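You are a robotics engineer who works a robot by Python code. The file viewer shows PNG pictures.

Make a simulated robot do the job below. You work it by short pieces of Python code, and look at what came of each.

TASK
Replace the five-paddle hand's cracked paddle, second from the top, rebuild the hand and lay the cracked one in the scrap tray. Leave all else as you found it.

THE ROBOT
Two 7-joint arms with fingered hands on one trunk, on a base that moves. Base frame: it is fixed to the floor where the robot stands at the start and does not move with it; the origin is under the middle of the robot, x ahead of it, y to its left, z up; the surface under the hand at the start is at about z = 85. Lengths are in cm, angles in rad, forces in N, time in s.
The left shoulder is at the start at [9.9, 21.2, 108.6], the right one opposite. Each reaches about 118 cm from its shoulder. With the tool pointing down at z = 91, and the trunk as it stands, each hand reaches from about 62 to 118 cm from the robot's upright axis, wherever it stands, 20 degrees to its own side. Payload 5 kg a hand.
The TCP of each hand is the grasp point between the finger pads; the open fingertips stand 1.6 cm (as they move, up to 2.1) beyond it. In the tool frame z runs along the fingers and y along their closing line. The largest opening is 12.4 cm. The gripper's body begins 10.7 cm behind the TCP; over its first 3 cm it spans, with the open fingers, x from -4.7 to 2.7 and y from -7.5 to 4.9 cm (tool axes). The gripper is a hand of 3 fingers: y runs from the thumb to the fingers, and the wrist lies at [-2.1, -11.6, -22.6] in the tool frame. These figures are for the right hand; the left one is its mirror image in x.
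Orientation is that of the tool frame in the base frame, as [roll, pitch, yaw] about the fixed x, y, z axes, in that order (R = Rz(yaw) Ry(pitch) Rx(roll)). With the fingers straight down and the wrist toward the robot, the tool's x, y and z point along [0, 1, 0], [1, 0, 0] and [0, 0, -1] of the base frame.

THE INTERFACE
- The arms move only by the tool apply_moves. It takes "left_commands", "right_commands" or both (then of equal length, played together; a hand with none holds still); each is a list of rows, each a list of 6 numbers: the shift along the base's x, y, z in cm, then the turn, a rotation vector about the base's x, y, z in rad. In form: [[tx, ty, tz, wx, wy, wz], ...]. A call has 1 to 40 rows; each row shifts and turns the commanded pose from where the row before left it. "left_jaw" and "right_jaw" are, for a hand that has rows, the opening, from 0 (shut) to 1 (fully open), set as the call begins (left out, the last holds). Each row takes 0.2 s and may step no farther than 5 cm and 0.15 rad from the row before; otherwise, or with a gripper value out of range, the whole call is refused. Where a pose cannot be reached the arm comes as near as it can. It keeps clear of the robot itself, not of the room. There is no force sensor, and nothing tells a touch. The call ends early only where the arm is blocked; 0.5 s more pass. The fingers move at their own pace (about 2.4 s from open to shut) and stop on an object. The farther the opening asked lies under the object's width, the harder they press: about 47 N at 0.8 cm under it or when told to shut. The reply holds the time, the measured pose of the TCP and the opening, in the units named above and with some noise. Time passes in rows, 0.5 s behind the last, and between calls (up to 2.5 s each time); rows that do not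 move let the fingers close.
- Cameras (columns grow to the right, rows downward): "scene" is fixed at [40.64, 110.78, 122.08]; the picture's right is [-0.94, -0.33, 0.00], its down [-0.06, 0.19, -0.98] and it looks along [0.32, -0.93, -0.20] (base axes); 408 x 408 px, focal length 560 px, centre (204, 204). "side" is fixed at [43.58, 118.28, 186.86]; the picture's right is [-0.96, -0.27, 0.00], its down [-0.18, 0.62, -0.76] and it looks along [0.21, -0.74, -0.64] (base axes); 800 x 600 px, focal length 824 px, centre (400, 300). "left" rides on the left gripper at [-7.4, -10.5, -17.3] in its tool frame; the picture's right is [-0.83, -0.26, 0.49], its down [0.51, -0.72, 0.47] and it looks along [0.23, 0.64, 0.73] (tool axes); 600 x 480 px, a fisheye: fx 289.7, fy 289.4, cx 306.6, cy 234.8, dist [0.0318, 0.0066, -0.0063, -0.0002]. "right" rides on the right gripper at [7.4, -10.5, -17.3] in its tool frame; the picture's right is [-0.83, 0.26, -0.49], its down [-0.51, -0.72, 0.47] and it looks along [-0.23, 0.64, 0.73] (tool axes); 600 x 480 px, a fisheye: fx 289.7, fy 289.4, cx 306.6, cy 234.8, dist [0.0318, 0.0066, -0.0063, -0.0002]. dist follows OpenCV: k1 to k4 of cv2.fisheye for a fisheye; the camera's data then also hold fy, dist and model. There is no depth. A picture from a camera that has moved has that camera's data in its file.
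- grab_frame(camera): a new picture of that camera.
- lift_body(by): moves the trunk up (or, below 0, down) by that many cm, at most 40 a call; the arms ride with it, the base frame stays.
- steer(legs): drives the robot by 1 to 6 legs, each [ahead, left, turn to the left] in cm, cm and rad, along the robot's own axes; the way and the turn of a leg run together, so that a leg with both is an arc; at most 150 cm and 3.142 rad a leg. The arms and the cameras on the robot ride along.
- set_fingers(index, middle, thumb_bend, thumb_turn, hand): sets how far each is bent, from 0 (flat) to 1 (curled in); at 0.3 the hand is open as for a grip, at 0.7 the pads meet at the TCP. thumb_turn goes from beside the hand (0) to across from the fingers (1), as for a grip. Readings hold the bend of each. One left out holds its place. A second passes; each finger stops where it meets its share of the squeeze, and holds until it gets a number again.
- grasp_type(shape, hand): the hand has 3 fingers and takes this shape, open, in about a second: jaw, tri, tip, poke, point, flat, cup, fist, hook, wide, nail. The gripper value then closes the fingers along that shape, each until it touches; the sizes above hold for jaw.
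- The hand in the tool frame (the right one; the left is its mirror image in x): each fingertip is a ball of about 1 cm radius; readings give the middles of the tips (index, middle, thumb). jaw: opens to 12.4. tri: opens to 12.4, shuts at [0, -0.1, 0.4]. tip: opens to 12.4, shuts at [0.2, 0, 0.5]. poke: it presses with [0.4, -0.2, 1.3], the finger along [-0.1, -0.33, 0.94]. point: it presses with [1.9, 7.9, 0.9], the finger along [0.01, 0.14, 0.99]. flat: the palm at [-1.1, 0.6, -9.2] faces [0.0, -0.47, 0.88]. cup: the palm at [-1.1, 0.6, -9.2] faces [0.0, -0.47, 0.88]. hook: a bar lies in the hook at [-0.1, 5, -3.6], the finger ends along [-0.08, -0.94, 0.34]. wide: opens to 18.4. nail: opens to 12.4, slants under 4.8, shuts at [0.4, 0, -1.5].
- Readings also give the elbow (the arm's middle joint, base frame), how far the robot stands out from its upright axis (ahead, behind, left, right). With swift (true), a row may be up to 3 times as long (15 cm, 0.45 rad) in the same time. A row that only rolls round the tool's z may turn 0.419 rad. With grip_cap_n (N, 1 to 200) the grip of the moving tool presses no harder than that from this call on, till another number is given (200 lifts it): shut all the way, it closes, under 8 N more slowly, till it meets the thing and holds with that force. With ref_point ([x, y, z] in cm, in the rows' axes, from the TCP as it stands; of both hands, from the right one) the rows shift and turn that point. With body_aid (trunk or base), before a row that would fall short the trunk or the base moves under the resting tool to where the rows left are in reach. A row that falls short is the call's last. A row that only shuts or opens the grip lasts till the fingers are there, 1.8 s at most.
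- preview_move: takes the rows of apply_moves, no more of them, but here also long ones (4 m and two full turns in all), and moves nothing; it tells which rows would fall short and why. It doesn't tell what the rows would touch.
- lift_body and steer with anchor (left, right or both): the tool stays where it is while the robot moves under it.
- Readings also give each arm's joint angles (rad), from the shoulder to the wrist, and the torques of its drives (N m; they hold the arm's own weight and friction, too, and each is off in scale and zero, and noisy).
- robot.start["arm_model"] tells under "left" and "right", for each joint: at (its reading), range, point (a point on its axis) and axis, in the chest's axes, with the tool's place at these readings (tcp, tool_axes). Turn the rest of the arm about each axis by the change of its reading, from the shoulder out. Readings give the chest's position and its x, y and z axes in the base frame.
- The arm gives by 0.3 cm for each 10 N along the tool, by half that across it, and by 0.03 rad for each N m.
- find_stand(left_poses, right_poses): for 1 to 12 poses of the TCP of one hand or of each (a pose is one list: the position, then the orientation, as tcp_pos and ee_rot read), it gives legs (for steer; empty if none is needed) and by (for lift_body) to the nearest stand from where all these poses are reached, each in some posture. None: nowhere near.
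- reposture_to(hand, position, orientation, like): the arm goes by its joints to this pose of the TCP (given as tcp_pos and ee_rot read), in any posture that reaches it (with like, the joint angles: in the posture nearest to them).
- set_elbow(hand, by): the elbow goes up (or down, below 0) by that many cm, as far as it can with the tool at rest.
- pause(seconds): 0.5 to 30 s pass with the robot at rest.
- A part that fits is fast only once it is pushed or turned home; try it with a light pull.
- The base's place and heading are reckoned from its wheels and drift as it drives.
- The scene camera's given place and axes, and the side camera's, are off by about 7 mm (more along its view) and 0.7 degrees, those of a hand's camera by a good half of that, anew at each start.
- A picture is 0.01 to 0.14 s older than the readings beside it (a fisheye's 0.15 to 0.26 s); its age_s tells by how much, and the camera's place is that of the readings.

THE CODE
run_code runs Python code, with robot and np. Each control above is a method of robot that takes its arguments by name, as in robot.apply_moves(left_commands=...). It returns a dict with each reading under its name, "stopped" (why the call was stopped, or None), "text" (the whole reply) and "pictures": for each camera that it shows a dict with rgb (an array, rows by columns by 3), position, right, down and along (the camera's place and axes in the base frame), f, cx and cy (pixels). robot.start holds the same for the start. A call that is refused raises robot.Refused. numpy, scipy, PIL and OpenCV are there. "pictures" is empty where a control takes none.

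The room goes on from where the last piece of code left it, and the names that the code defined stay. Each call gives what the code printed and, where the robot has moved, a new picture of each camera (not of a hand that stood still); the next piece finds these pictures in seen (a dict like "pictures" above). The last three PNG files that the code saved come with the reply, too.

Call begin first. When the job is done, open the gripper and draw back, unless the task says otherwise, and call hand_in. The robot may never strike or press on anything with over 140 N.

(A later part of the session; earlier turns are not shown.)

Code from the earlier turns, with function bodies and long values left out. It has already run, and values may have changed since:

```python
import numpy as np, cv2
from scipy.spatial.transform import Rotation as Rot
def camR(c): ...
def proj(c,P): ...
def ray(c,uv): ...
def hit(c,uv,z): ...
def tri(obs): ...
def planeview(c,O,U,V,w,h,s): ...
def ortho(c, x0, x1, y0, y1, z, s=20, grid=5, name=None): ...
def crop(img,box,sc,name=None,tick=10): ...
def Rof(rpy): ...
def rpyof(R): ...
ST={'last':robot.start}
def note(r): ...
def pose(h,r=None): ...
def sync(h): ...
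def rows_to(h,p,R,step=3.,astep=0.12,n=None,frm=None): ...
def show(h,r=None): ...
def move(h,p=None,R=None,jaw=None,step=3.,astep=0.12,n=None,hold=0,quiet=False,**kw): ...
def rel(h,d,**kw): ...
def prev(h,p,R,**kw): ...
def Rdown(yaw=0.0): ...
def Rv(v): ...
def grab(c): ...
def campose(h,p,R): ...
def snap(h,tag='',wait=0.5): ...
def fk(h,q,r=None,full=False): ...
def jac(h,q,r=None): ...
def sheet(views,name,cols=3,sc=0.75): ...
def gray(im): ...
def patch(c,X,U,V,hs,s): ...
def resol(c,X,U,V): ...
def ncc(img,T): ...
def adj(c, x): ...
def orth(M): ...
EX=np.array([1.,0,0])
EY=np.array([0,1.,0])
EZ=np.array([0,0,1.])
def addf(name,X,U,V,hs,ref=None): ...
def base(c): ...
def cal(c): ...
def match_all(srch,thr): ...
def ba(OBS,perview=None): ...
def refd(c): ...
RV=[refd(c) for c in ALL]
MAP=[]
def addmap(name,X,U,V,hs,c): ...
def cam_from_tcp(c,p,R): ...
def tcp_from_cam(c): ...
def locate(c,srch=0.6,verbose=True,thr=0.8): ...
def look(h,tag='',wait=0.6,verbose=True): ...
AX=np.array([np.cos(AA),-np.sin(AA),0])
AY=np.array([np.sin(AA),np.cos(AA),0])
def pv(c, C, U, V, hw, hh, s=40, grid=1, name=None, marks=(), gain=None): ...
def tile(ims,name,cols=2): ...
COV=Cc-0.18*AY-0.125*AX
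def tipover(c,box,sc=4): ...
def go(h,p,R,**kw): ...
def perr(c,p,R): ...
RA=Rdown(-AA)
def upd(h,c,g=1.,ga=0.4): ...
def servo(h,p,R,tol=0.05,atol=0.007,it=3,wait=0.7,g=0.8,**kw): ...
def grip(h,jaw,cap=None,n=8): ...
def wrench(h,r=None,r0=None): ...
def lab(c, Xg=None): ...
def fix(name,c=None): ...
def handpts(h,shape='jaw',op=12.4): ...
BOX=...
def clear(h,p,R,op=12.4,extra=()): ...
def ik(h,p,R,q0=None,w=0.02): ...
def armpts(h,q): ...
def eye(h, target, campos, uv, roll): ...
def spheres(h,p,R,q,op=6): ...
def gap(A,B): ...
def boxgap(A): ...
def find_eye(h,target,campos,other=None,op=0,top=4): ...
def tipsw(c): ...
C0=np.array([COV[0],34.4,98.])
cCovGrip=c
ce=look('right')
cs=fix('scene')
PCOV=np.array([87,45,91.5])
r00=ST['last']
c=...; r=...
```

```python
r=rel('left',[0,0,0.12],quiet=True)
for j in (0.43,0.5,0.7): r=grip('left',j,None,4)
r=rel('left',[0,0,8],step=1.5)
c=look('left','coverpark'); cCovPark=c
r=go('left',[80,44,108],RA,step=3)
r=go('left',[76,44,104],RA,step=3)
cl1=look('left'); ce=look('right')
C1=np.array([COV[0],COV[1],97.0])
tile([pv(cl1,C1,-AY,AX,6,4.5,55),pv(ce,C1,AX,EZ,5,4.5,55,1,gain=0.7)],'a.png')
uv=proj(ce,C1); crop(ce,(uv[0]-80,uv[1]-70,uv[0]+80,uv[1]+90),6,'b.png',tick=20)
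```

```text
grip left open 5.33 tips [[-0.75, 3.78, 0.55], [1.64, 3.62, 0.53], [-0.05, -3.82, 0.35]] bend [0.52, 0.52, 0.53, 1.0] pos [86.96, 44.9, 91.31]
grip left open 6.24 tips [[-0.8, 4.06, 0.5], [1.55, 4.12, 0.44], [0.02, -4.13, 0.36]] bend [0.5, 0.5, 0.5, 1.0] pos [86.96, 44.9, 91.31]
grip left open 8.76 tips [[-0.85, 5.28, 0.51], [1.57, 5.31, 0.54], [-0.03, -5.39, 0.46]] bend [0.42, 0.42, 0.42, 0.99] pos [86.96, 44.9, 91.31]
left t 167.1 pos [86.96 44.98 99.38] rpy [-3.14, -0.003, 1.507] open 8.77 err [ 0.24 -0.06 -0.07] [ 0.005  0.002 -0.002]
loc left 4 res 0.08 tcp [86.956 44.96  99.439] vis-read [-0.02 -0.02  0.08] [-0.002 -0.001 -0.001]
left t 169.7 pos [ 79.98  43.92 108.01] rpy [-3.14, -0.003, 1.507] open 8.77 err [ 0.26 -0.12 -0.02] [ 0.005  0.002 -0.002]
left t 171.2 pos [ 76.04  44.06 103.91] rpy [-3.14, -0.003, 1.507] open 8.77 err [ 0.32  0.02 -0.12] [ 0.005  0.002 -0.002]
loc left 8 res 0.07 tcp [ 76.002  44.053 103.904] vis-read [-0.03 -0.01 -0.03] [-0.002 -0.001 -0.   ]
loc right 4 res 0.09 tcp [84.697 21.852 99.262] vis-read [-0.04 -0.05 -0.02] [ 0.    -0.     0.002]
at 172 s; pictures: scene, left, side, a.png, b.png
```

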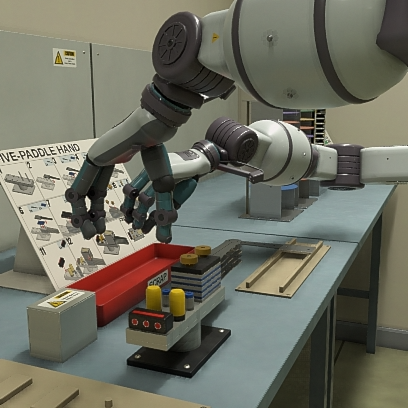

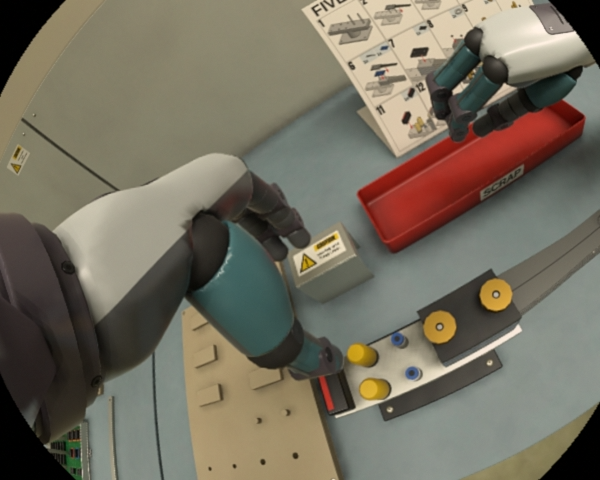

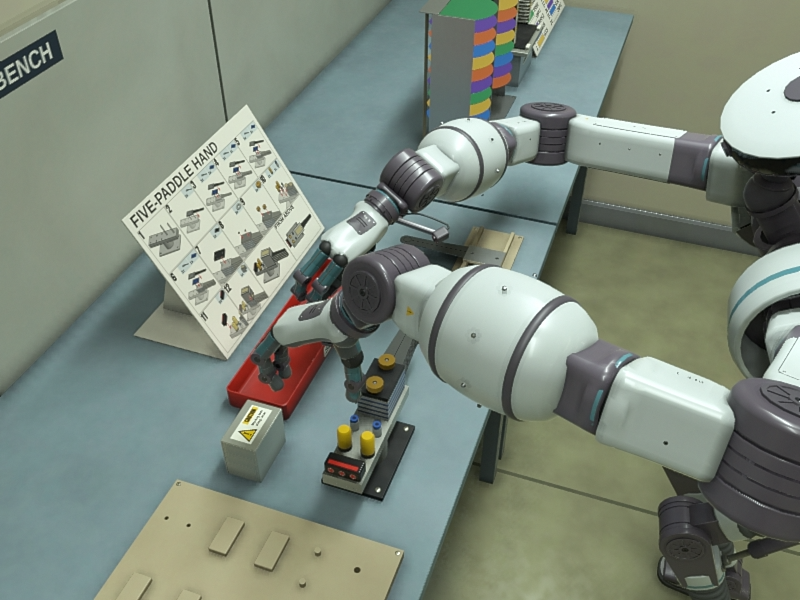

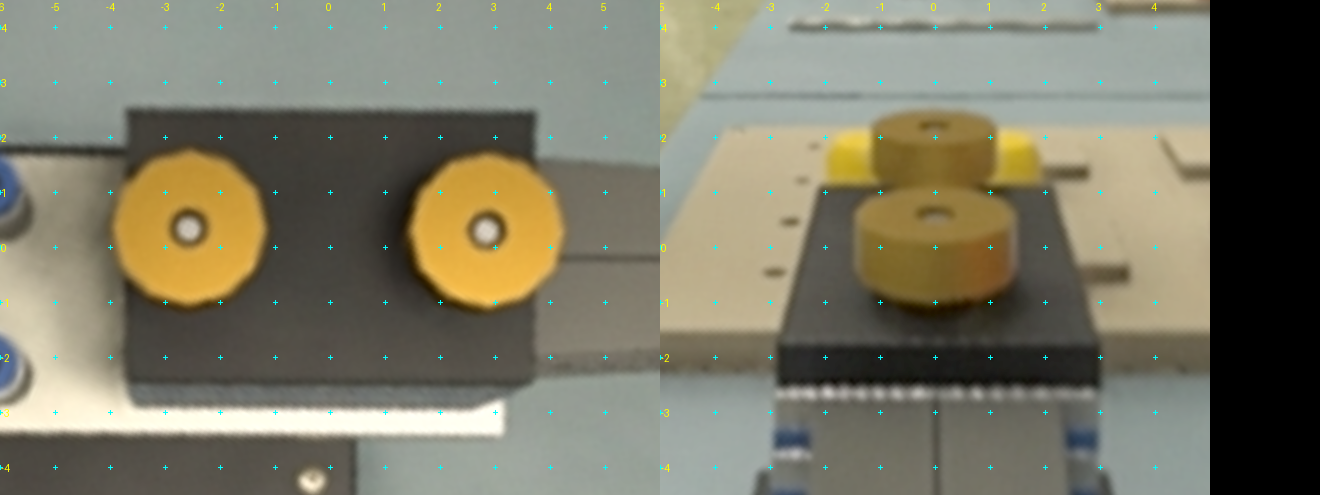

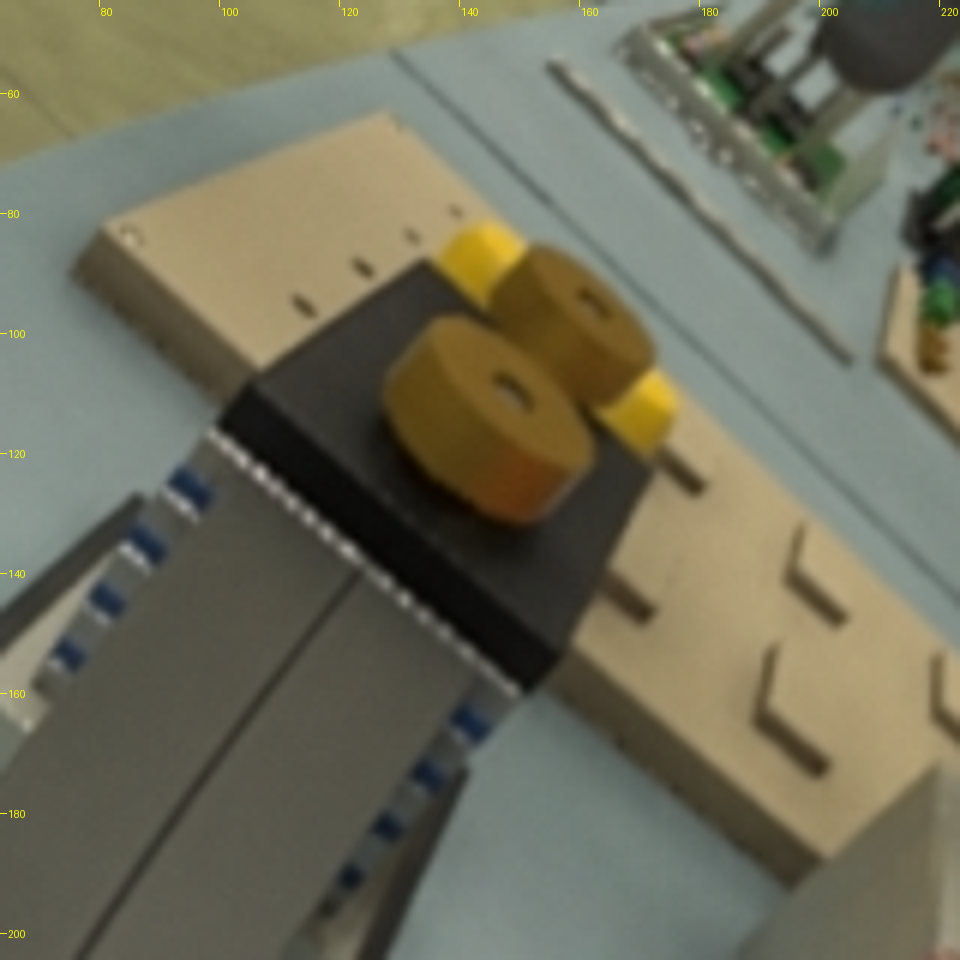

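```python
SV_=[cl1,ce]
for p,R in [([72,47,106],Rdown(-0.9)),([70,46,103],Rv([0,-0.5,0])@Rdown(-0.2)),([66,46,102],Rv([0,-0.85,0])@Rdown(-0.1))]:
    p=np.array(p,float); q,e=ik('left',p,R); print(q,e,clear('left',p,R,8.8),boxgap(spheres('left',p,R,q,8.8)))
    print(proj(cam_from_tcp(cl1,p,R),C1))
```

```text
[ 0.181  2.025  0.485  1.577  2.426 -1.078 -0.806] 0.0009120359159611296 4.701983520458599 4.701983520458599
[396.778 211.742]
[ 0.213  1.466  0.692  2.154  1.126 -0.813  0.443] 2.2431314574439596e-05 -0.4595299777902535 -0.4595299777902535
[457.986 248.132]
[ 0.317  1.039  0.637  2.347  0.725 -0.725  0.466] 0.000510625906290885 2.2207201659697176 2.2207201659697176
[452.054 249.57 ]
at 172 s; pictures: none, as the robot has not moved
```

```python
src9=r'''
def pathcheck(h,way,op=6,n=6,verbose=True):
    o='left' if h=='right' else 'right'
    B=spheres(o,*pose(o),ST['last'][o+'_joint angles'],ST['last'][o+'_opening'])
    p0,R0=pose(h); q=np.array(ST['last'][h+'_joint angles']); res=[]
    for p1,R1 in way:
        w=Rot.from_matrix(R1@R0.T).as_rotvec(); worst=[1e9,1e9,0]
        for t in np.arange(1,n+1)/n:
            p=p0+(np.asarray(p1)-p0)*t; R=Rv(w*t)@R0; q,e=ik(h,p,R,q); A=spheres(h,p,R,q,op)
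            worst=[min(worst[0],boxgap(A)),min(worst[1],gap(A,B)),max(worst[2],e)]
        res.append(worst); p0,R0=np.asarray(p1,float),R1
        if verbose: print('  leg box %.1f other %.1f ik %.2f'%tuple(worst),np.round(q,2))
    return np.array(res)
'''
open('h9.py','w').write(src9); exec(src9)
BOX[1]=((66,29.5,85),(74.5,51,98.4)); BOX.append(((84,40,85),(90.5,49.5,92.9)))
way=[([72,47,106],Rdown(-0.9)),([70,48,106.5],Rv([0,-0.5,0])@Rdown(-0.2)),([63,48,102],Rv([0,-0.9,0])@Rdown(-0.1))]
res=pathcheck('left',way,3)
if res[:,0].min()>1.5 and res[:,1].min()>3:
    for p,R in way:
        r=go('left',p,R,jaw=0.2); SV_.append(look('left',wait=1.0))
F=COV-2.5*AX; F[2]=95.5
tile([pv(SV_[2],C1,-AY,AX,6,4.5,55),pv(SV_[3],C1,-AY,AX,6,4.5,55),pv(SV_[3],F,-AY,EZ,6,4.5,55,gain=0.7),pv(SV_[4],F,-AY,EZ,6,4.5,55,gain=0.7)],'a.png')
```

```text
leg box 4.5 other 16.6 ik 0.00 [-0.01  1.93  0.79  1.58  2.26 -1.17 -0.7 ]
  leg box 5.6 other 19.2 ik 0.00 [ 0.17  1.48  0.8   2.1   1.23 -0.85  0.36]
  leg box 2.8 other 22.9 ik 0.00 [ 0.16  0.98  0.79  2.37  0.78 -0.63  0.4 ]
left t 174.6 pos [ 71.93  47.14 105.96] rpy [3.138, 0.002, 0.669] open 2.52 err [ 0.21  0.1  -0.07] [-0.002  0.    -0.003]
loc left 12 res 0.06 tcp [ 72.016  47.081 105.876] vis-read [-0.01  0.06 -0.02] [ 0.001 -0.002 -0.002]
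left t 177.7 pos [ 69.96  48.12 106.5 ] rpy [2.649, -0.095, 1.397] open 2.53 err [ 0.24  0.08 -0.03] [0.002 0.    0.001]
loc left 6 res 0.05 tcp [ 69.931  48.02  106.441] vis-read [-0.04 -0.09 -0.04] [ 0.001  0.001 -0.002]
left t 179.9 pos [ 62.95  48.02 101.87] rpy [2.241, -0.079, 1.514] open 2.53 err [ 0.23 -0.02 -0.16] [ 0.003 -0.002  0.004]
loc left 13 res 0.11 tcp [ 62.951  47.997 101.814] vis-read [-0.05 -0.04 -0.05] [-0.    -0.001 -0.003]
at 181 s; pictures: scene, left, side, a.png
```

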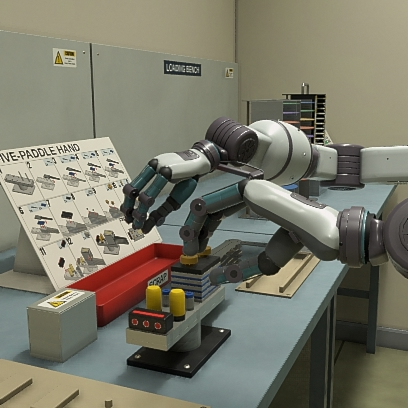

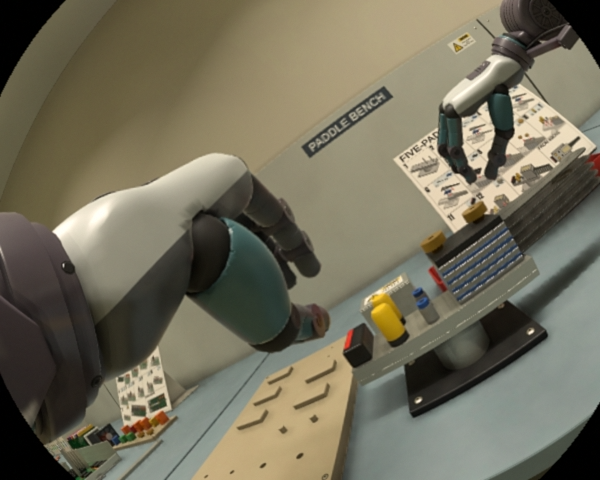

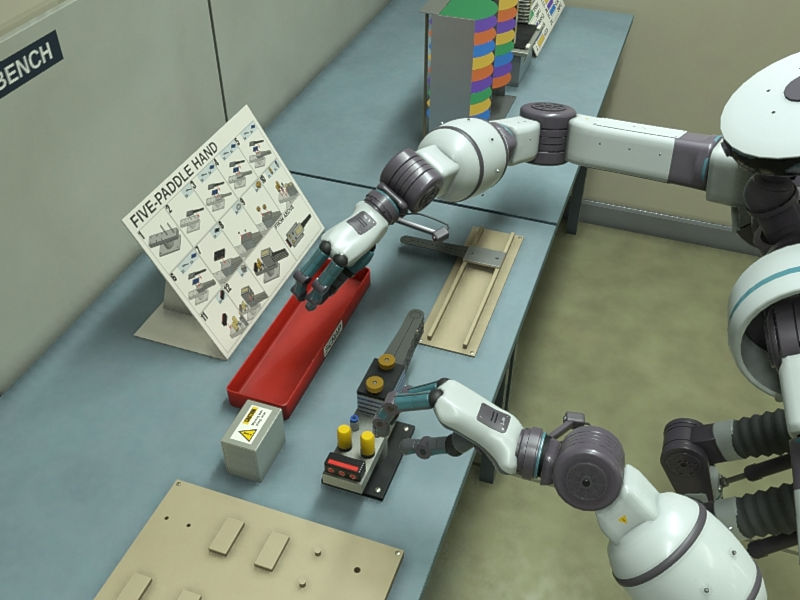

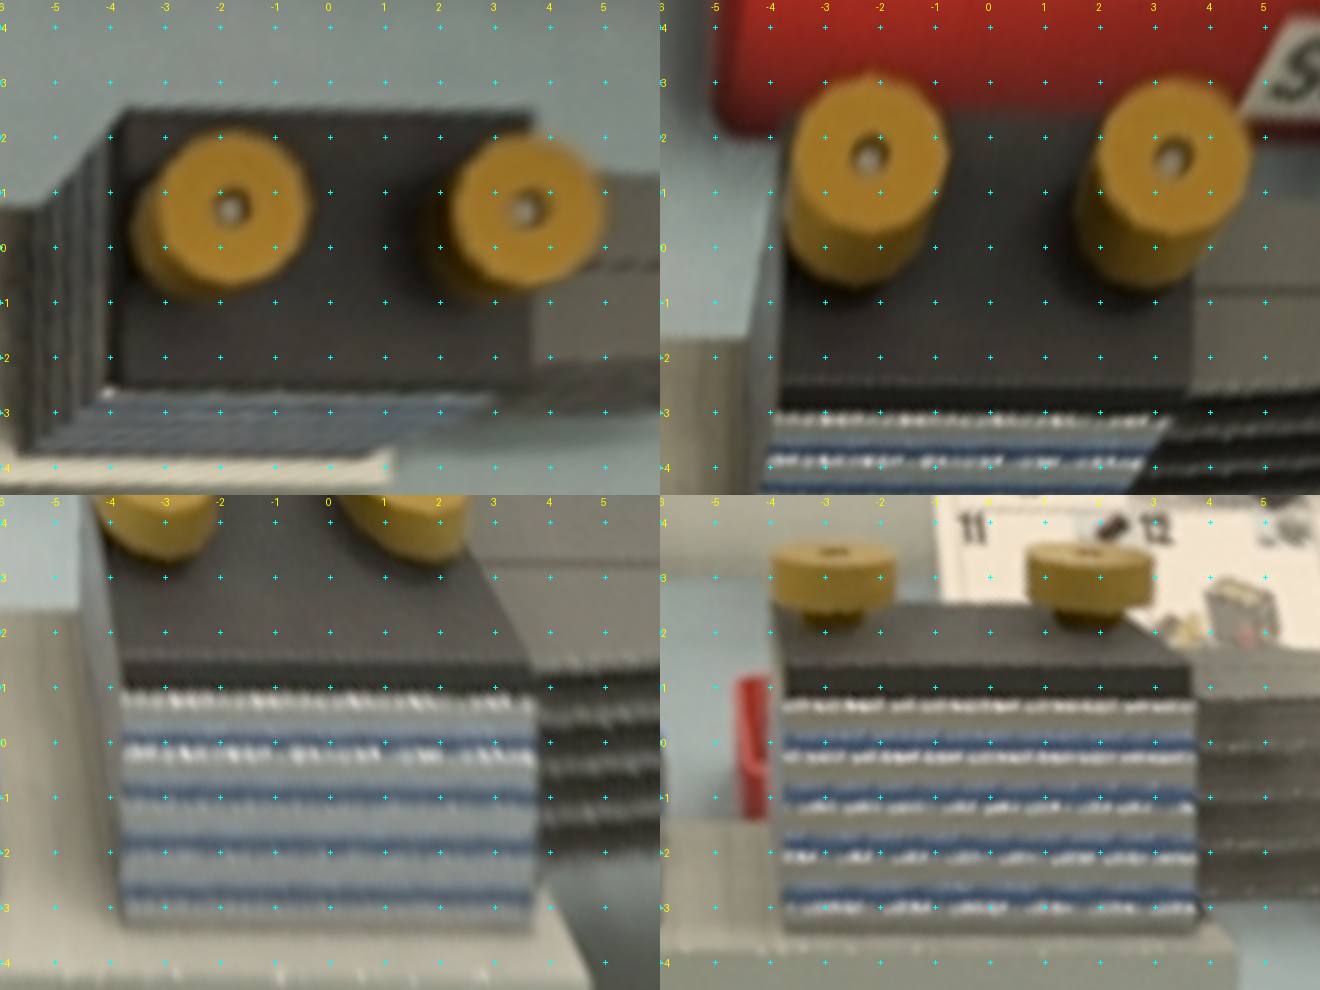

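```python
def multi(name,X,hs,views,ref,zs=(0,),U=EX,V=EY,srch=0.8,thr=0.7,its=3,s=24):
    X=np.array(X,float)
    for it in range(its):
        T,ok=patch(ref,X,U,V,hs,s); obs=[]
        for c in views:
            I,ok=patch(c,X,U,V,hs+srch,s)
            if not ok or resol(c,X,U,V)[1]<3: continue
            m,dx,dy=ncc(I,T)
            if m>thr: obs.append((c,proj(c,X+(dx*U+dy*V)/s)))
        if len(obs)<2: print(name,'few'); return X
        X,e=tri(obs)
    print(name,X,len(obs),np.round(np.linalg.norm(e,axis=1),2)); return X
def fitcircle(c,X,r0,chan=None,dr=0.35,U=EX,V=EY,sign=0,arc=(0,360),n=72):
    X=np.array(X,float); g=(c['rgb'].astype(np.float32)@np.array(chan,np.float32)) if chan is not None else gray(c['rgb'])
    for it in range(3):
        th=np.radians(np.linspace(arc[0],arc[1],n,endpoint=False)); rr=np.linspace(r0-dr,r0+dr,41)
        D=np.cos(th)[:,None]*U+np.sin(th)[:,None]*V
        uv=proj(c,X+rr[None,:,None]*D[:,None,:]).astype(np.float32); pr=cv2.remap(g,uv[...,0],uv[...,1],cv2.INTER_CUBIC)
        d=np.diff(pr,axis=1); d=np.abs(d) if sign==0 else np.maximum(d*sign,0); d=np.maximum(d-0.4*d.max(1,keepdims=True),0)+1e-9
        re=(d*(rr[1:]+rr[:-1])/2).sum(1)/d.sum(1)
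        A=np.c_[np.cos(th),np.sin(th),np.ones_like(th)]; w=np.ones_like(th)
        for k in range(5):
            x=np.linalg.lstsq(A*w[:,None],re*w,rcond=None)[0]; e=re-A@x; w=1/np.sqrt(1+(e/0.03)**2)
        X=X+x[0]*U+x[1]*V; r0=x[2]
    return X,r0,np.median(np.abs(e))
vs=[SV_[0],SV_[2],SV_[3]]
for nm,a in (('A',-2.55),('B',2.85)):
    X=hit(cl1,proj(cl1,C1-a*AY+0.3*AX),98.4)
    X=multi('nut'+nm,X,1.0,vs,cl1)
    print([fitcircle(c,X,1.3,[1,0,-1],sign=-1) for c in vs[:1]])
    print([fitcircle(c,X,0.33,[1,0,-1],dr=0.2,sign=1) for c in vs])
ortho(cl1,62,78,36,54,95,40,2,'a.png')
```

```text
nutA [69.884 36.823 98.484] 3 [0.22 0.1  0.14]
[(array([69.893, 36.799, 98.484]), np.float64(1.29134917148917), np.float64(0.009558462832738757))]
[(array([69.899, 36.801, 98.484]), np.float64(0.2973337713920117), np.float64(0.0026369273833052598)), (array([69.912, 36.816, 98.484]), np.float64(0.27969702843680505), np.float64(0.005519721098981051)), (array([69.904, 36.819, 98.484]), np.float64(0.28563562515730356), np.float64(0.008681111706000777))]
nutB [69.583 31.76  98.489] 3 [0.32 0.14 0.1 ]
[(array([69.535, 31.737, 98.489]), np.float64(1.2919004202190654), np.float64(0.007312350989525096))]
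[(array([69.538, 31.725, 98.489]), np.float64(0.30263244858394794), np.float64(0.0032730513764420155)), (array([69.566, 31.75 , 98.489]), np.float64(0.28936155682202713), np.float64(0.008364427578432365)), (array([69.543, 31.748, 98.489]), np.float64(0.285109299077902), np.float64(0.012573586012906868))]
at 181 s; pictures: a.png
```

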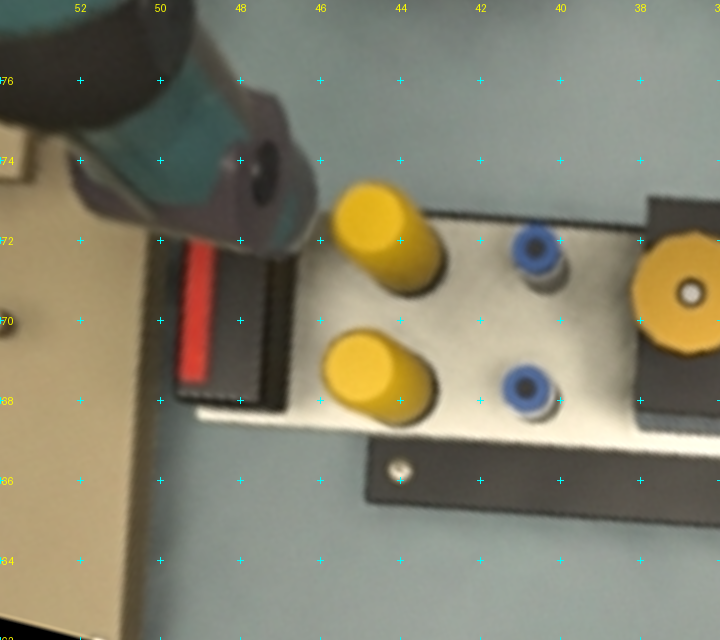

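```python
PA=np.array([69.897,36.805,98.485]); PB=np.array([69.545,31.738,98.487])
vs=[cl1,SV_[2],SV_[3]]+[RV[i] for i in (5,6,7,12,13,14)]+[cCovGrip]
for nm,xy,hs in (('bl1',(71.8,40.6),0.55),('bl2',(68.3,40.85),0.55)):
    X=multi(nm,[xy[0],xy[1],95],hs,vs,cl1,srch=1.0)
    X=multi(nm,X,hs,vs,cl1,srch=0.4); addmap(nm,X,EX,EY,hs,cl1)
for nm,xy,hs in (('ye1',(72.6,44.75),0.95),('ye2',(68.8,45.0),0.95)):
    X=multi(nm,hit(cl1,proj(cl1,[xy[0],xy[1],95]),96),hs,vs,cl1,srch=0.8)
X=multi('cov',hit(cl1,(322,252),92.7),1.6,[cl1,SV_[2],SV_[3],cCovPark],cl1); addmap('cov',X,EX,EY,1.9,cl1)
# scrap label (on the tray's wall)
a=tri([(RV[14],proj(RV[14],[84.2,17.5,87])),(RV[13],proj(RV[13],[84.2,17.5,87]))])[0]
X=multi('scrap',[84.2,17.0,87.2],1.6,[cl1,SV_[2],SV_[3],RV[14],RV[15],RV[7],RV[2],cCovGrip,RV[17]],RV[15],U=-AY,V=-EZ,srch=1.5)
tile([pv(c,X,-AY,EZ,6,3,40) for c in (RV[15],cl1,RV[2],cCovGrip)],'a.png')
```

```text
bl1 [71.963 40.616 94.262] 8 [0.5  0.6  0.51 0.1  0.71 0.28 0.36 0.32]
bl1 [72.071 40.544 94.257] 8 [0.41 0.2  0.5  0.32 0.78 0.22 0.   0.32]
bl2 [68.461 40.895 94.213] 7 [0.32 0.3  0.45 0.1  0.67 0.3  0.14]
bl2 [68.518 40.834 94.193] 7 [0.22 0.2  0.32 0.   0.67 0.1  0.14]
ye1 [72.359 44.522 95.948] 9 [0.22 0.2  0.51 0.3  0.45 0.36 0.1  0.   0.94]
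ye2 [68.722 44.723 95.989] 5 [0.28 0.1  0.14 0.4  0.14]
cov [86.74  44.159 92.614] 3 [0.14 0.1  0.1 ]
scrap [83.488 17.513 88.355] 6 [0.1  0.2  0.22 0.3  0.14 0.28]
at 181 s; pictures: a.png
```

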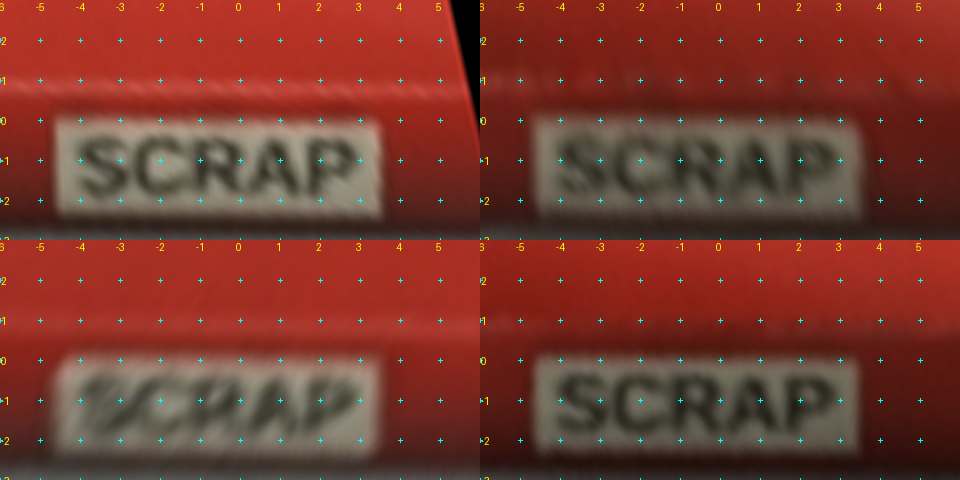

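```python
MAP[:]=[m for m in MAP if m['name'] not in('bl1','bl2')]
for k,a in enumerate((-2.4,1.4)): addmap('scrap%d'%k,X-a*AY-1.15*EZ,-AY,-EZ,1.75,RV[15])
way=[([68,48,107],Rv([0,-0.4,0])@Rdown(-0.1)),([70,37,106],RA)]
pathcheck('left',way,3)
for p,R in way: go('left',p,R)
ims=[]
for sh in ('tri','tip','nail'):
    r=note(robot.grasp_type(shape=sh,hand='left')); print(sh,r['left_opening'],r['left_fingertips'])
    for j in (0.4,0.21,0.1):
        r=grip('left',j,10,6)
        if j==0.21: ce=look('right',verbose=False); ims.append(pv(ce,[70,37,107],AX,EZ,6,5,36,1,gain=0.6))
tile(ims,'a.png',3)
q=np.array(ST['last']['left_joint angles'])
for sg in (1,-1):
    qq=q.copy()
    for y in np.arange(0,2.6,0.3)*sg:
        qq,e=ik('left',[69.9,36.8,98.7],Rdown(y),qq); print(round(y,2),np.round(qq,2),round(e,2),round(gap(spheres('left',np.array([69.9,36.8,98.7]),Rdown(y),qq,3),spheres('right',*pose('right'),ST['last']['right_joint angles'],1)),1))
```

```text
leg box 3.2 other 23.4 ik 0.00 [ 0.26  1.49  0.77  2.12  1.24 -1.01  0.47]
  leg box 6.1 other 12.1 ik 0.00 [ 0.12  1.95  0.76  2.    1.57 -1.1   0.7 ]
left t 182.3 pos [ 68.05  48.02 106.97] rpy [2.751, -0.037, 1.477] open 2.53 err [ 0.33 -0.02 -0.06] [ 0.001  0.009 -0.003]
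left t 184.3 pos [ 70.    36.9  105.84] rpy [-3.14, 0.003, 1.512] open 2.53 err [ 0.28 -0.14 -0.19] [-0.001  0.003  0.003]
tri 11.65 [[-1.19, 6.88, 0.51], [1.26, 6.89, 0.61], [0.03, -6.97, 0.31]]
grip left open 4.84 tips [[-1.13, 3.45, 0.42], [1.23, 3.39, 0.58], [0.01, -3.49, 0.38]] bend [0.54, 0.54, 0.55, 1.0] pos [69.98, 36.87, 105.85]
grip left open 2.79 tips [[-1.13, 2.3, 0.54], [1.24, 2.29, 0.48], [0.03, -2.4, 0.25]] bend [0.62, 0.61, 0.61, 1.0] pos [69.87, 36.87, 105.93]
grip left open 1.27 tips [[-1.18, 1.67, 0.54], [1.19, 1.57, 0.5], [0.0, -1.71, 0.43]] bend [0.66, 0.66, 0.66, 1.0] pos [69.87, 36.87, 105.93]
tip 11.13 [[-0.18, 6.94, 0.38], [1.27, -0.53, -5.36], [-0.06, -6.87, 0.25]]
grip left open 5.05 tips [[-0.07, 3.56, 0.52], [1.33, -0.43, -5.65], [0.03, -3.62, 0.43]] bend [0.53, 0.93, 0.54, 1.0] pos [69.87, 36.87, 105.93]
grip left open 2.6 tips [[-0.2, 2.28, 0.53], [1.35, -0.44, -5.61], [0.01, -2.29, 0.31]] bend [0.6, 0.93, 0.61, 1.0] pos [69.87, 36.87, 105.93]
grip left open 1.37 tips [[-0.31, 1.6, 0.55], [1.21, -0.37, -5.69], [0.06, -1.7, 0.4]] bend [0.65, 0.93, 0.65, 1.0] pos [69.87, 36.87, 105.93]
nail 11.43 [[0.02, 6.72, 0.51], [1.21, -0.37, -5.69], [-0.11, -7.06, 0.28]]
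grip left open 4.97 tips [[-0.33, 3.36, -1.35], [1.21, -0.37, -5.69], [-0.16, -3.54, -1.55]] bend [0.63, 0.93, 0.44, 1.0] pos [69.87, 36.87, 105.93]
grip left open 2.64 tips [[-0.45, 2.25, -1.51], [1.3, -0.4, -5.65], [-0.27, -2.32, -1.68]] bend [0.71, 0.93, 0.5, 1.0] pos [69.87, 36.87, 105.93]
grip left open 1.24 tips [[-0.51, 1.71, -1.39], [1.3, -0.4, -5.65], [-0.34, -1.72, -1.55]] bend [0.73, 0.93, 0.5, 1.0] pos [69.87, 36.87, 105.93]
0.0 [ 0.05  1.93  0.7   2.07  1.4  -1.04  0.85] 0.0 11.3
0.3 [ 0.05  2.    0.69  2.1   1.3  -1.17  1.23] 0.0 12.5
0.6 [ 0.04  2.1   0.67  2.1   1.3  -1.31  1.57] 0.0 11.3
0.9 [ 0.02  2.2   0.67  2.07  1.36 -1.44  1.86] 0.0 8.7
1.2 [-0.01  2.3   0.67  2.01  1.47 -1.56  2.11] 0.0 5.9
1.5 [-0.05  2.38  0.66  1.92  1.62 -1.65  2.34] 0.0 4.7
1.8 [-0.07  2.46  0.63  1.83  1.79 -1.72  2.55] 0.0 5.5
2.1 [-0.11  2.5   0.61  1.72  1.95 -1.78  2.76] 0.0 4.3
2.4 [-0.14  2.52  0.61  1.62  2.11 -1.84  2.95] 0.41 4.2
-0.0 [ 0.05  1.93  0.7   2.07  1.4  -1.04  0.85] 0.0 11.3
-0.3 [ 0.03  1.89  0.72  2.01  1.6  -0.94  0.42] 0.0 10.4
-0.6 [-0.04  1.88  0.78  1.93  1.85 -0.92 -0.04] 0.0 10.0
-0.9 [-0.14  1.9   0.87  1.83  2.1  -0.99 -0.48] 0.0 10.0
-1.2 [-0.23  1.94  0.94  1.73  2.28 -1.12 -0.85] 0.0 9.8
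-1.5 [-0.31  2.    1.    1.63  2.41 -1.28 -1.17] 0.0 10.2
-1.8 [-0.37  2.07  1.04  1.54  2.47 -1.46 -1.44] 0.0 11.1
-2.1 [-0.42  2.14  1.07  1.47  2.49 -1.63 -1.69] 0.0 12.2
-2.4 [-0.45  2.21  1.08  1.42  2.46 -1.78 -1.93] 0.0 12.1
at 211 s; pictures: scene, left, side, a.png
```

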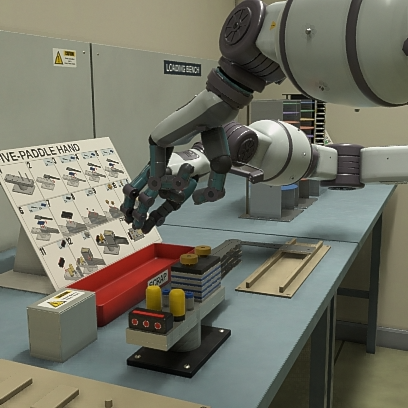

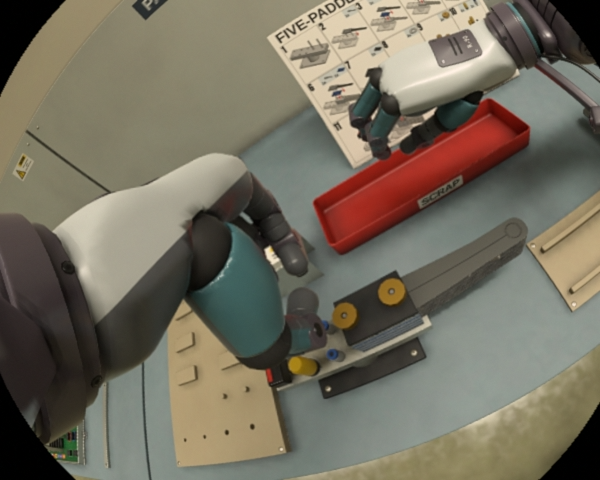

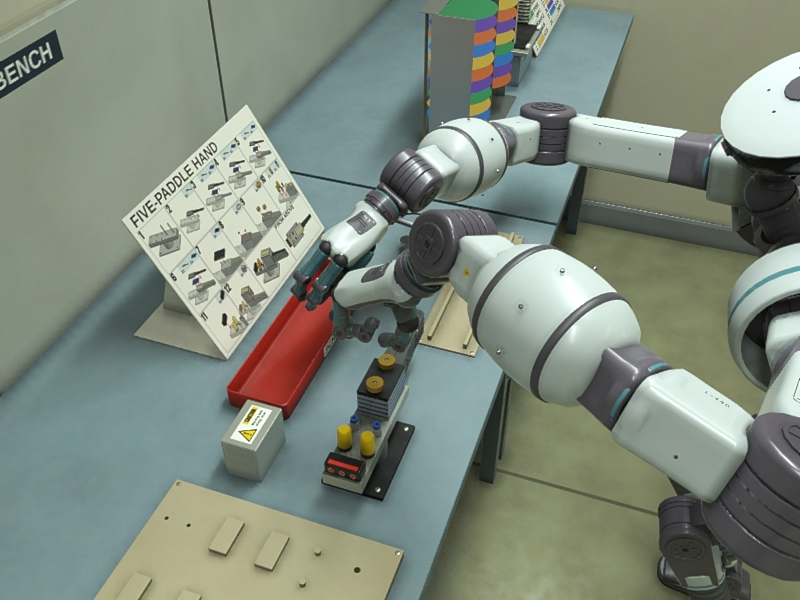

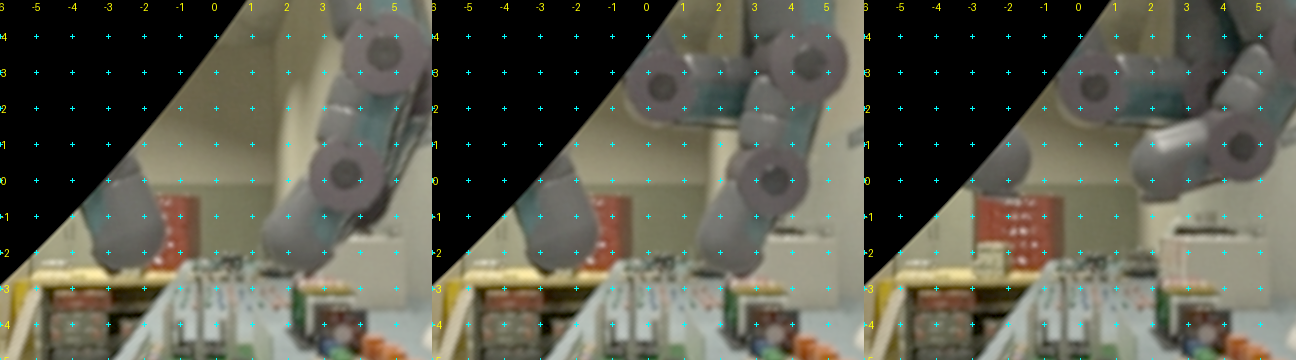

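```python
r=note(robot.grasp_type(shape='tri',hand='left'))
r=grip('left',0.29,10,8)
c=servo('left',[PA[0],PA[1],101.5],Rdown(-0.6),it=1)
c=servo('left',[PA[0],PA[1],98.65],Rdown(-0.6),step=0.7,it=2)
r00=ST['last']
for j,cap in ((0.22,4),(0.15,4),(0.12,10),(0.1,20)):
    r=grip('left',j,cap,4); print('   cap',cap,wrench('left',r0=r00))
c=look('left'); ce=look('right'); cs=fix('scene')
tile([pv(ce,PA,AX,EZ,5,4,60,1,gain=0.6),crop(cs,(150,210,240,290),6),crop(c,(240,230,400,350),4)],'a.png',2)
```

```text
grip left open 3.6 tips [[-1.15, 2.72, 0.54], [1.24, 2.77, 0.54], [-0.03, -2.93, 0.32]] bend [0.59, 0.58, 0.58, 1.0] pos [69.87, 36.87, 105.93]
 servo left n 10 err [-0.085  0.003  0.073] [ 0.004 -0.003  0.004] read-vis [-0.02  0.    0.01]
 servo left n 10 err [-0.073 -0.003 -0.069] [ 0.004 -0.004  0.005] read-vis [-0.08 -0.03 -0.07]
 servo left n 10 err [-0.028 -0.019 -0.016] [-0.001  0.004 -0.004] read-vis [-0.07  0.01 -0.09]
grip left open 2.84 tips [[-1.24, 2.38, 0.5], [1.18, 2.45, 0.45], [-0.03, -2.44, 0.33]] bend [0.61, 0.61, 0.61, 1.0] pos [69.8, 36.78, 98.57]
   cap 4 [-2.163 -0.38  -0.143  0.375 -0.433  0.538]
grip left open 2.08 tips [[-1.14, 1.83, 0.5], [1.3, 1.74, 0.43], [0.02, -2.03, 0.32]] bend [0.65, 0.66, 0.63, 1.0] pos [69.79, 36.83, 98.54]
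   cap 4 [ 0.311 -3.812  0.309  0.188  0.036  0.082]
grip left open 1.5 tips [[-1.11, 1.33, 0.37], [1.34, 1.44, 0.26], [0.01, -1.62, 0.28]] bend [0.69, 0.69, 0.65, 1.0] pos [69.71, 36.82, 98.59]
   cap 10 [ 3.537 -5.36  -2.285  0.225 -0.363  0.262]
grip left open 1.17 tips [[-1.11, 1.33, 0.37], [1.25, 1.4, 0.38], [0.01, -1.83, 0.42]] bend [0.68, 0.68, 0.66, 1.0] pos [69.77, 36.82, 98.74]
   cap 20 [ 1.677 -4.548 -2.728  0.091 -0.271  0.184]
loc left 10 res 0.12 tcp [69.836 36.787 98.725] vis-read [ 0.08 -0.02 -0.01] [-0.001 -0.001  0.   ]
loc right 7 res 0.13 tcp [84.648 21.861 99.315] vis-read [-0.02 -0.06  0.06] [ 0.    -0.001  0.   ]
at 231 s; pictures: scene, left, side, a.png
```

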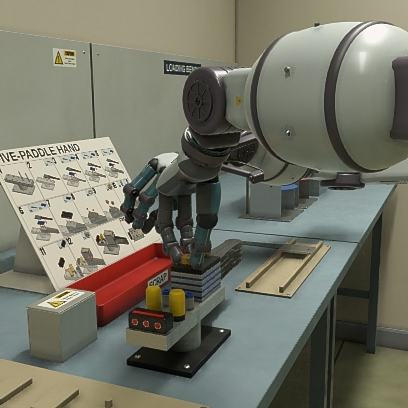

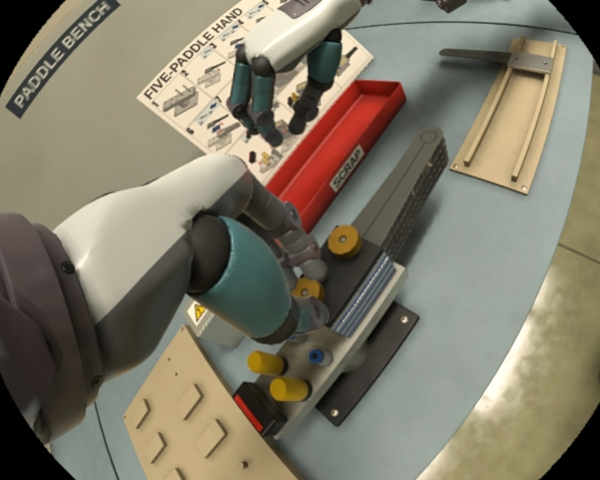

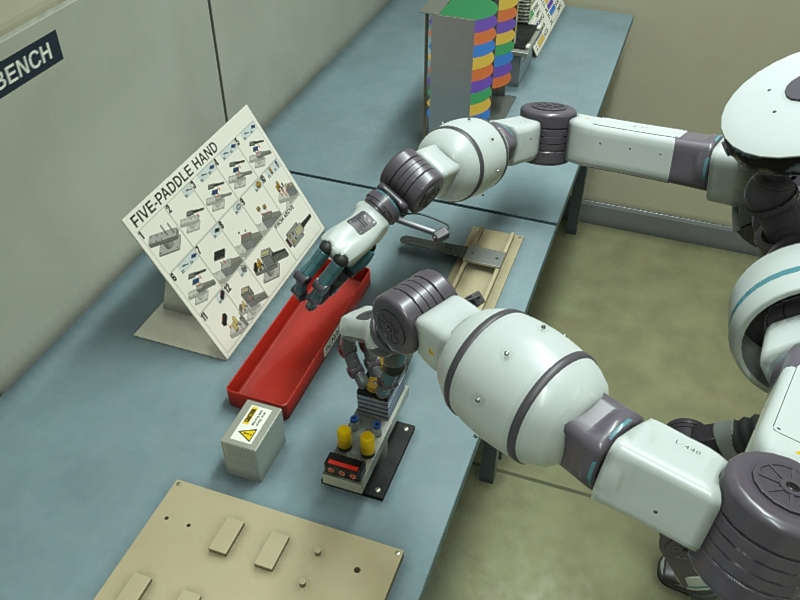

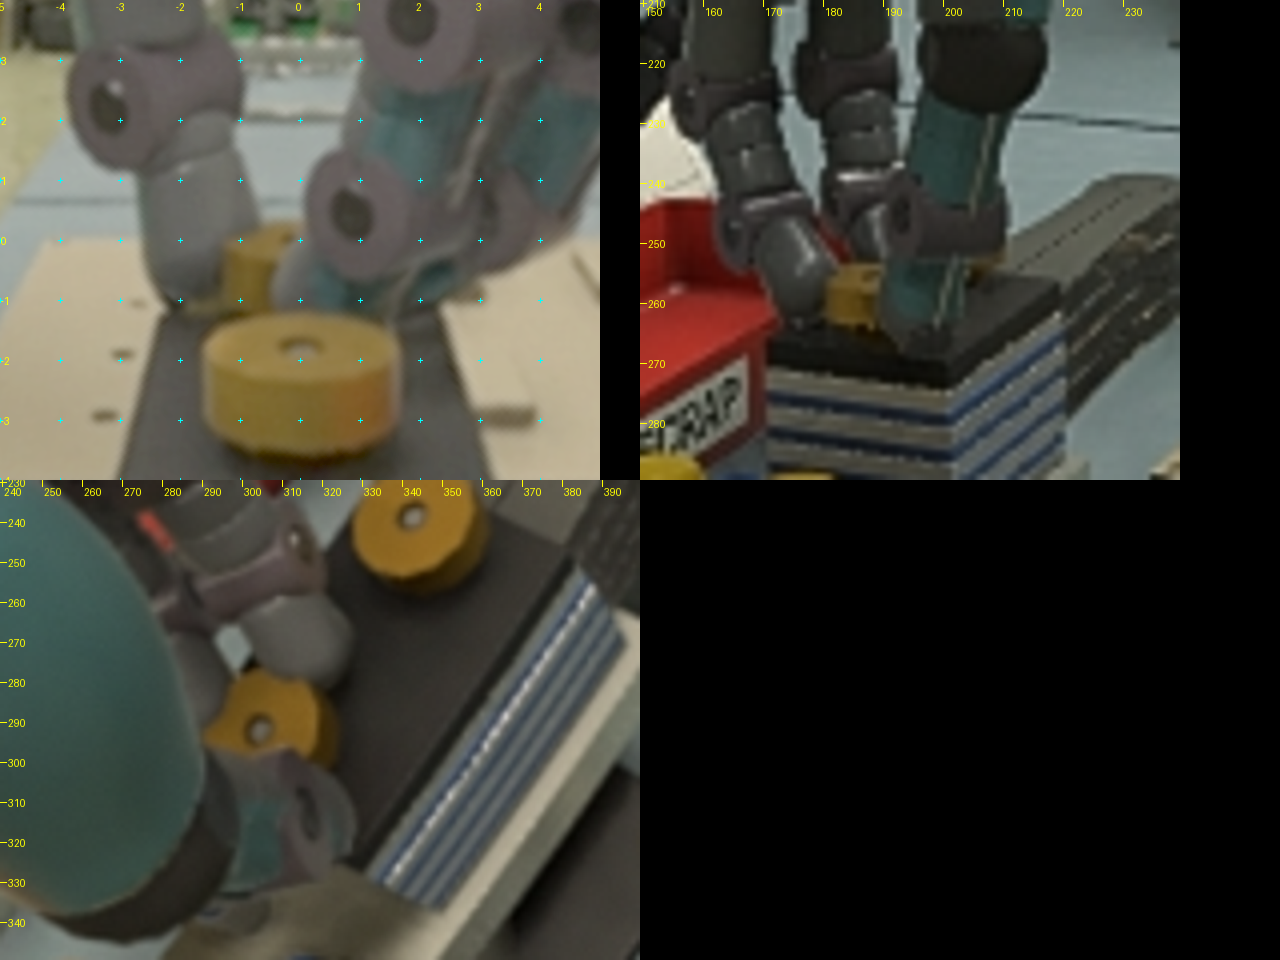

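```python
def nutz(c,Pn,z0=None):
    # height of the nut's top from its bore, seen in a slanted view; the bore is taken to lie on the pin's axis
    X=np.array(Pn,float); 
    if z0 is not None: X[2]=z0
    Xc,r,e=fitcircle(c,X,0.3,[1,0,-1],dr=0.2,sign=1)
    d=Xc-c['position']; o=c['position']; t=((X-o)[:2]@d[:2])/(d[:2]@d[:2]); Q=o+t*d
    return round(Q[2],3),round(float(np.linalg.norm((Q-X)[:2])),3),round(r,2)
print(nutz(c,PA),nutz(c,PB))
psi=-0.6; ims=[pv(c,PA,-AY,AX,2,2,80,0)]
for k in range(7):
    psi+=0.1 if k<4 else 0.3
    r=go('left',[PA[0],PA[1],98.7],Rdown(psi),quiet=True,astep=0.1)
    c=look('left',wait=0.5,verbose=False); print(round(psi,2),'yaw err',np.round(perr(c,PA,Rdown(psi))[1],3),np.round(c['vp'],2),np.round(wrench('left',r0=r00),2),nutz(c,PA),ST['last']['left_opening'])
    ims.append(pv(c,PA,-AY,AX,2,2,80,0))
tile(ims,'a.png',4)
```

```text
(np.float64(98.481), 0.01, np.float64(0.27)) (np.float64(98.471), 0.007, np.float64(0.29))
-0.5 yaw err [-0.003  0.001  0.001] [69.82 36.78 98.75] [ 1.29 -4.41 -3.97  0.54 -0.13  0.44] (np.float64(98.462), 0.018, np.float64(0.24)) 0.76
-0.4 yaw err [-0.004  0.004  0.   ] [69.86 36.76 98.73] [ 2.9  -3.7  -1.49  0.63 -0.17  0.42] (np.float64(98.524), 0.034, np.float64(0.26)) 0.82
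-0.3 yaw err [-0.003  0.004 -0.004] [69.88 36.7  98.74] [ 5.07 -5.23 -6.27  0.5   0.11  0.31] (np.float64(98.548), 0.056, np.float64(0.25)) 0.87
-0.2 yaw err [-0.002 -0.002 -0.004] [69.87 36.68 98.73] [ 3.97 -2.47 -1.07  0.57 -0.14  0.41] (np.float64(98.472), 0.057, np.float64(0.24)) 0.85
0.1 yaw err [-0.008  0.003 -0.001] [69.88 36.71 98.78] [ 1.88  0.24 -4.44  0.31 -0.87  0.31] (np.float64(98.527), 0.078, np.float64(0.23)) 0.59
0.4 yaw err [-0.003  0.005 -0.003] [69.85 36.69 98.75] [ 0.16  4.88 -3.5  -0.17 -1.32 -0.17] (np.float64(98.495), 0.058, np.float64(0.24)) 0.63
0.7 yaw err [-0.004  0.002  0.001] [69.93 36.66 98.77] [-3.66 12.29 -2.06 -1.42 -1.95 -1.14] (np.float64(98.531), 0.064, np.float64(0.28)) 0.74
at 242 s; pictures: scene, left, side, a.png
```

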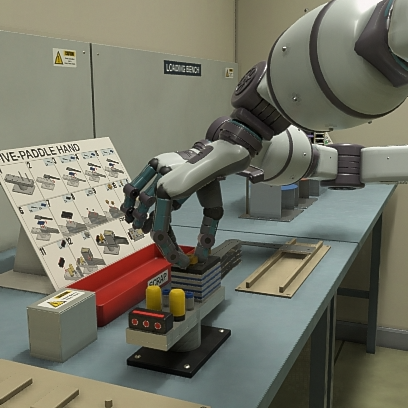

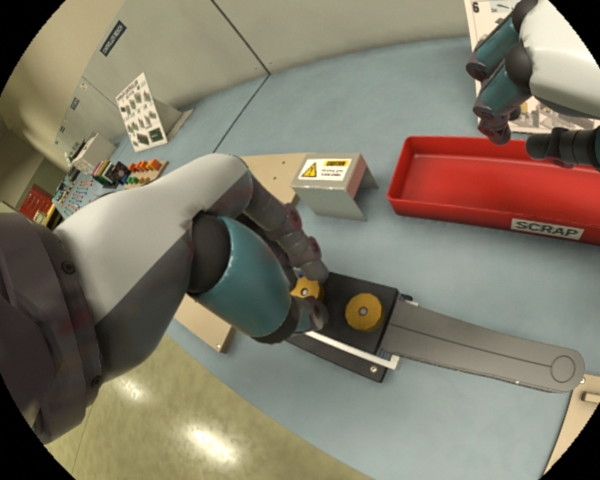

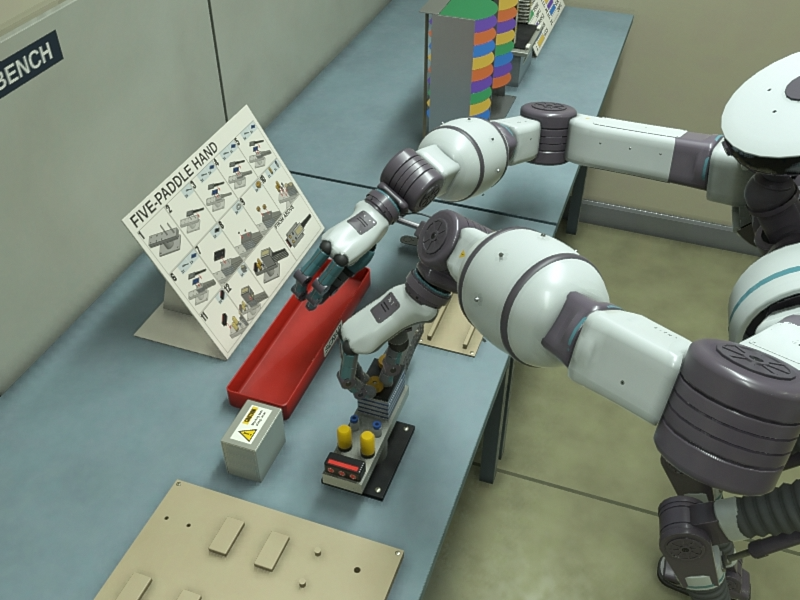

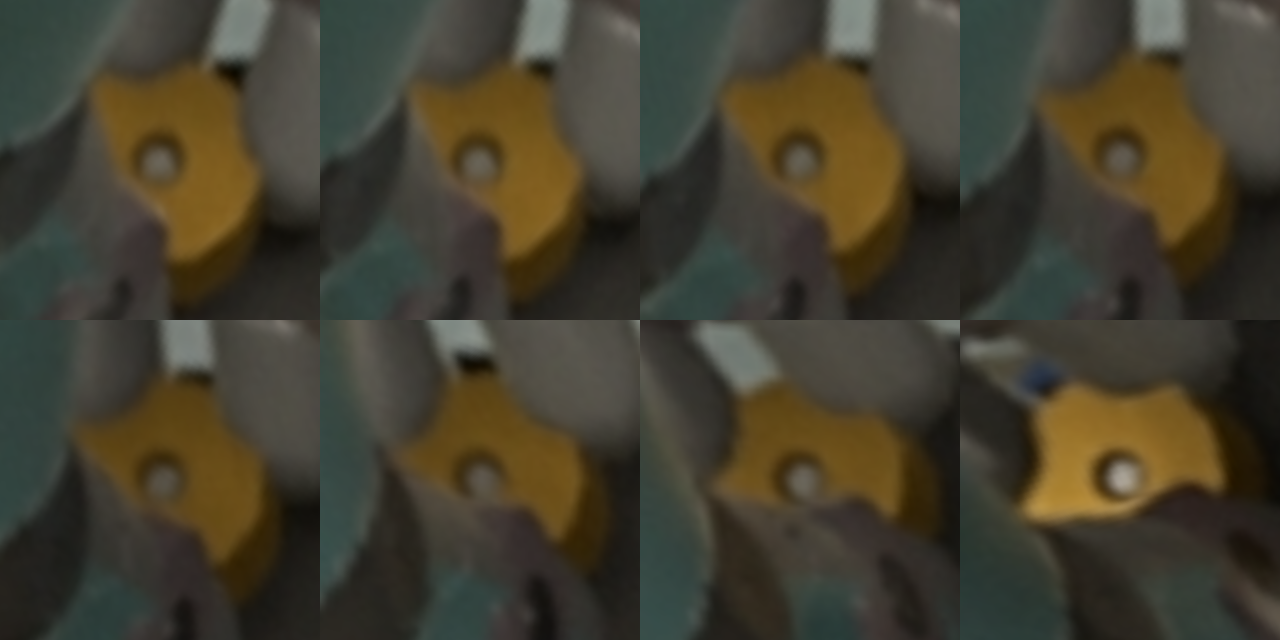

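```python
r=grip('left',0.1,10,3)
r=go('left',[PA[0]+0.03,PA[1]+0.05,98.7],Rdown(1.2),astep=0.1)
r=grip('left',0.29,None,5)
r=go('left',[PA[0],PA[1],101.5],Rdown(1.2),step=1.5,quiet=True)
r=go('left',[PA[0],PA[1],102.5],Rdown(-0.6),astep=0.149,quiet=True)
c=look('left'); ce=look('right'); cs=fix('scene')
print(nutz(c,PA),nutz(c,PB))
ce0=SV_[1]
tile([pv(ce0,PA,AX,EZ,3,3,100,0.5,gain=0.6),pv(ce,PA,AX,EZ,3,3,100,0.5,gain=0.6)],'a.png',2)
```

```text
grip left open 0.35 tips [[-1.24, 1.08, 0.48], [1.31, 1.33, 0.54], [0.01, -1.71, 0.48]] bend [0.68, 0.68, 0.68, 1.0] pos [69.88, 36.84, 98.83]
left t 244.8 pos [69.93 36.69 98.75] rpy [-3.14, 0.004, 2.766] open 0.59 err [ 0.22 -0.2   0.08] [ 0.001 -0.003 -0.004]
grip left open 3.3 tips [[-1.23, 2.75, 0.51], [1.3, 2.72, 0.49], [0.0, -2.87, 0.4]] bend [0.58, 0.58, 0.59, 1.0] pos [69.94, 36.83, 98.71]
loc left 11 res 0.09 tcp [ 69.919  36.798 102.46 ] vis-read [ 0.09 -0.03 -0.04] [ 0.001 -0.    -0.   ]
loc right 7 res 0.14 tcp [84.709 21.865 99.263] vis-read [-0.03 -0.26 -0.02] [-0.001  0.     0.002]
(np.float64(98.449), 0.016, np.float64(0.28)) (np.float64(98.463), 0.038, np.float64(0.29))
at 253 s; pictures: scene, left, side, a.png
```

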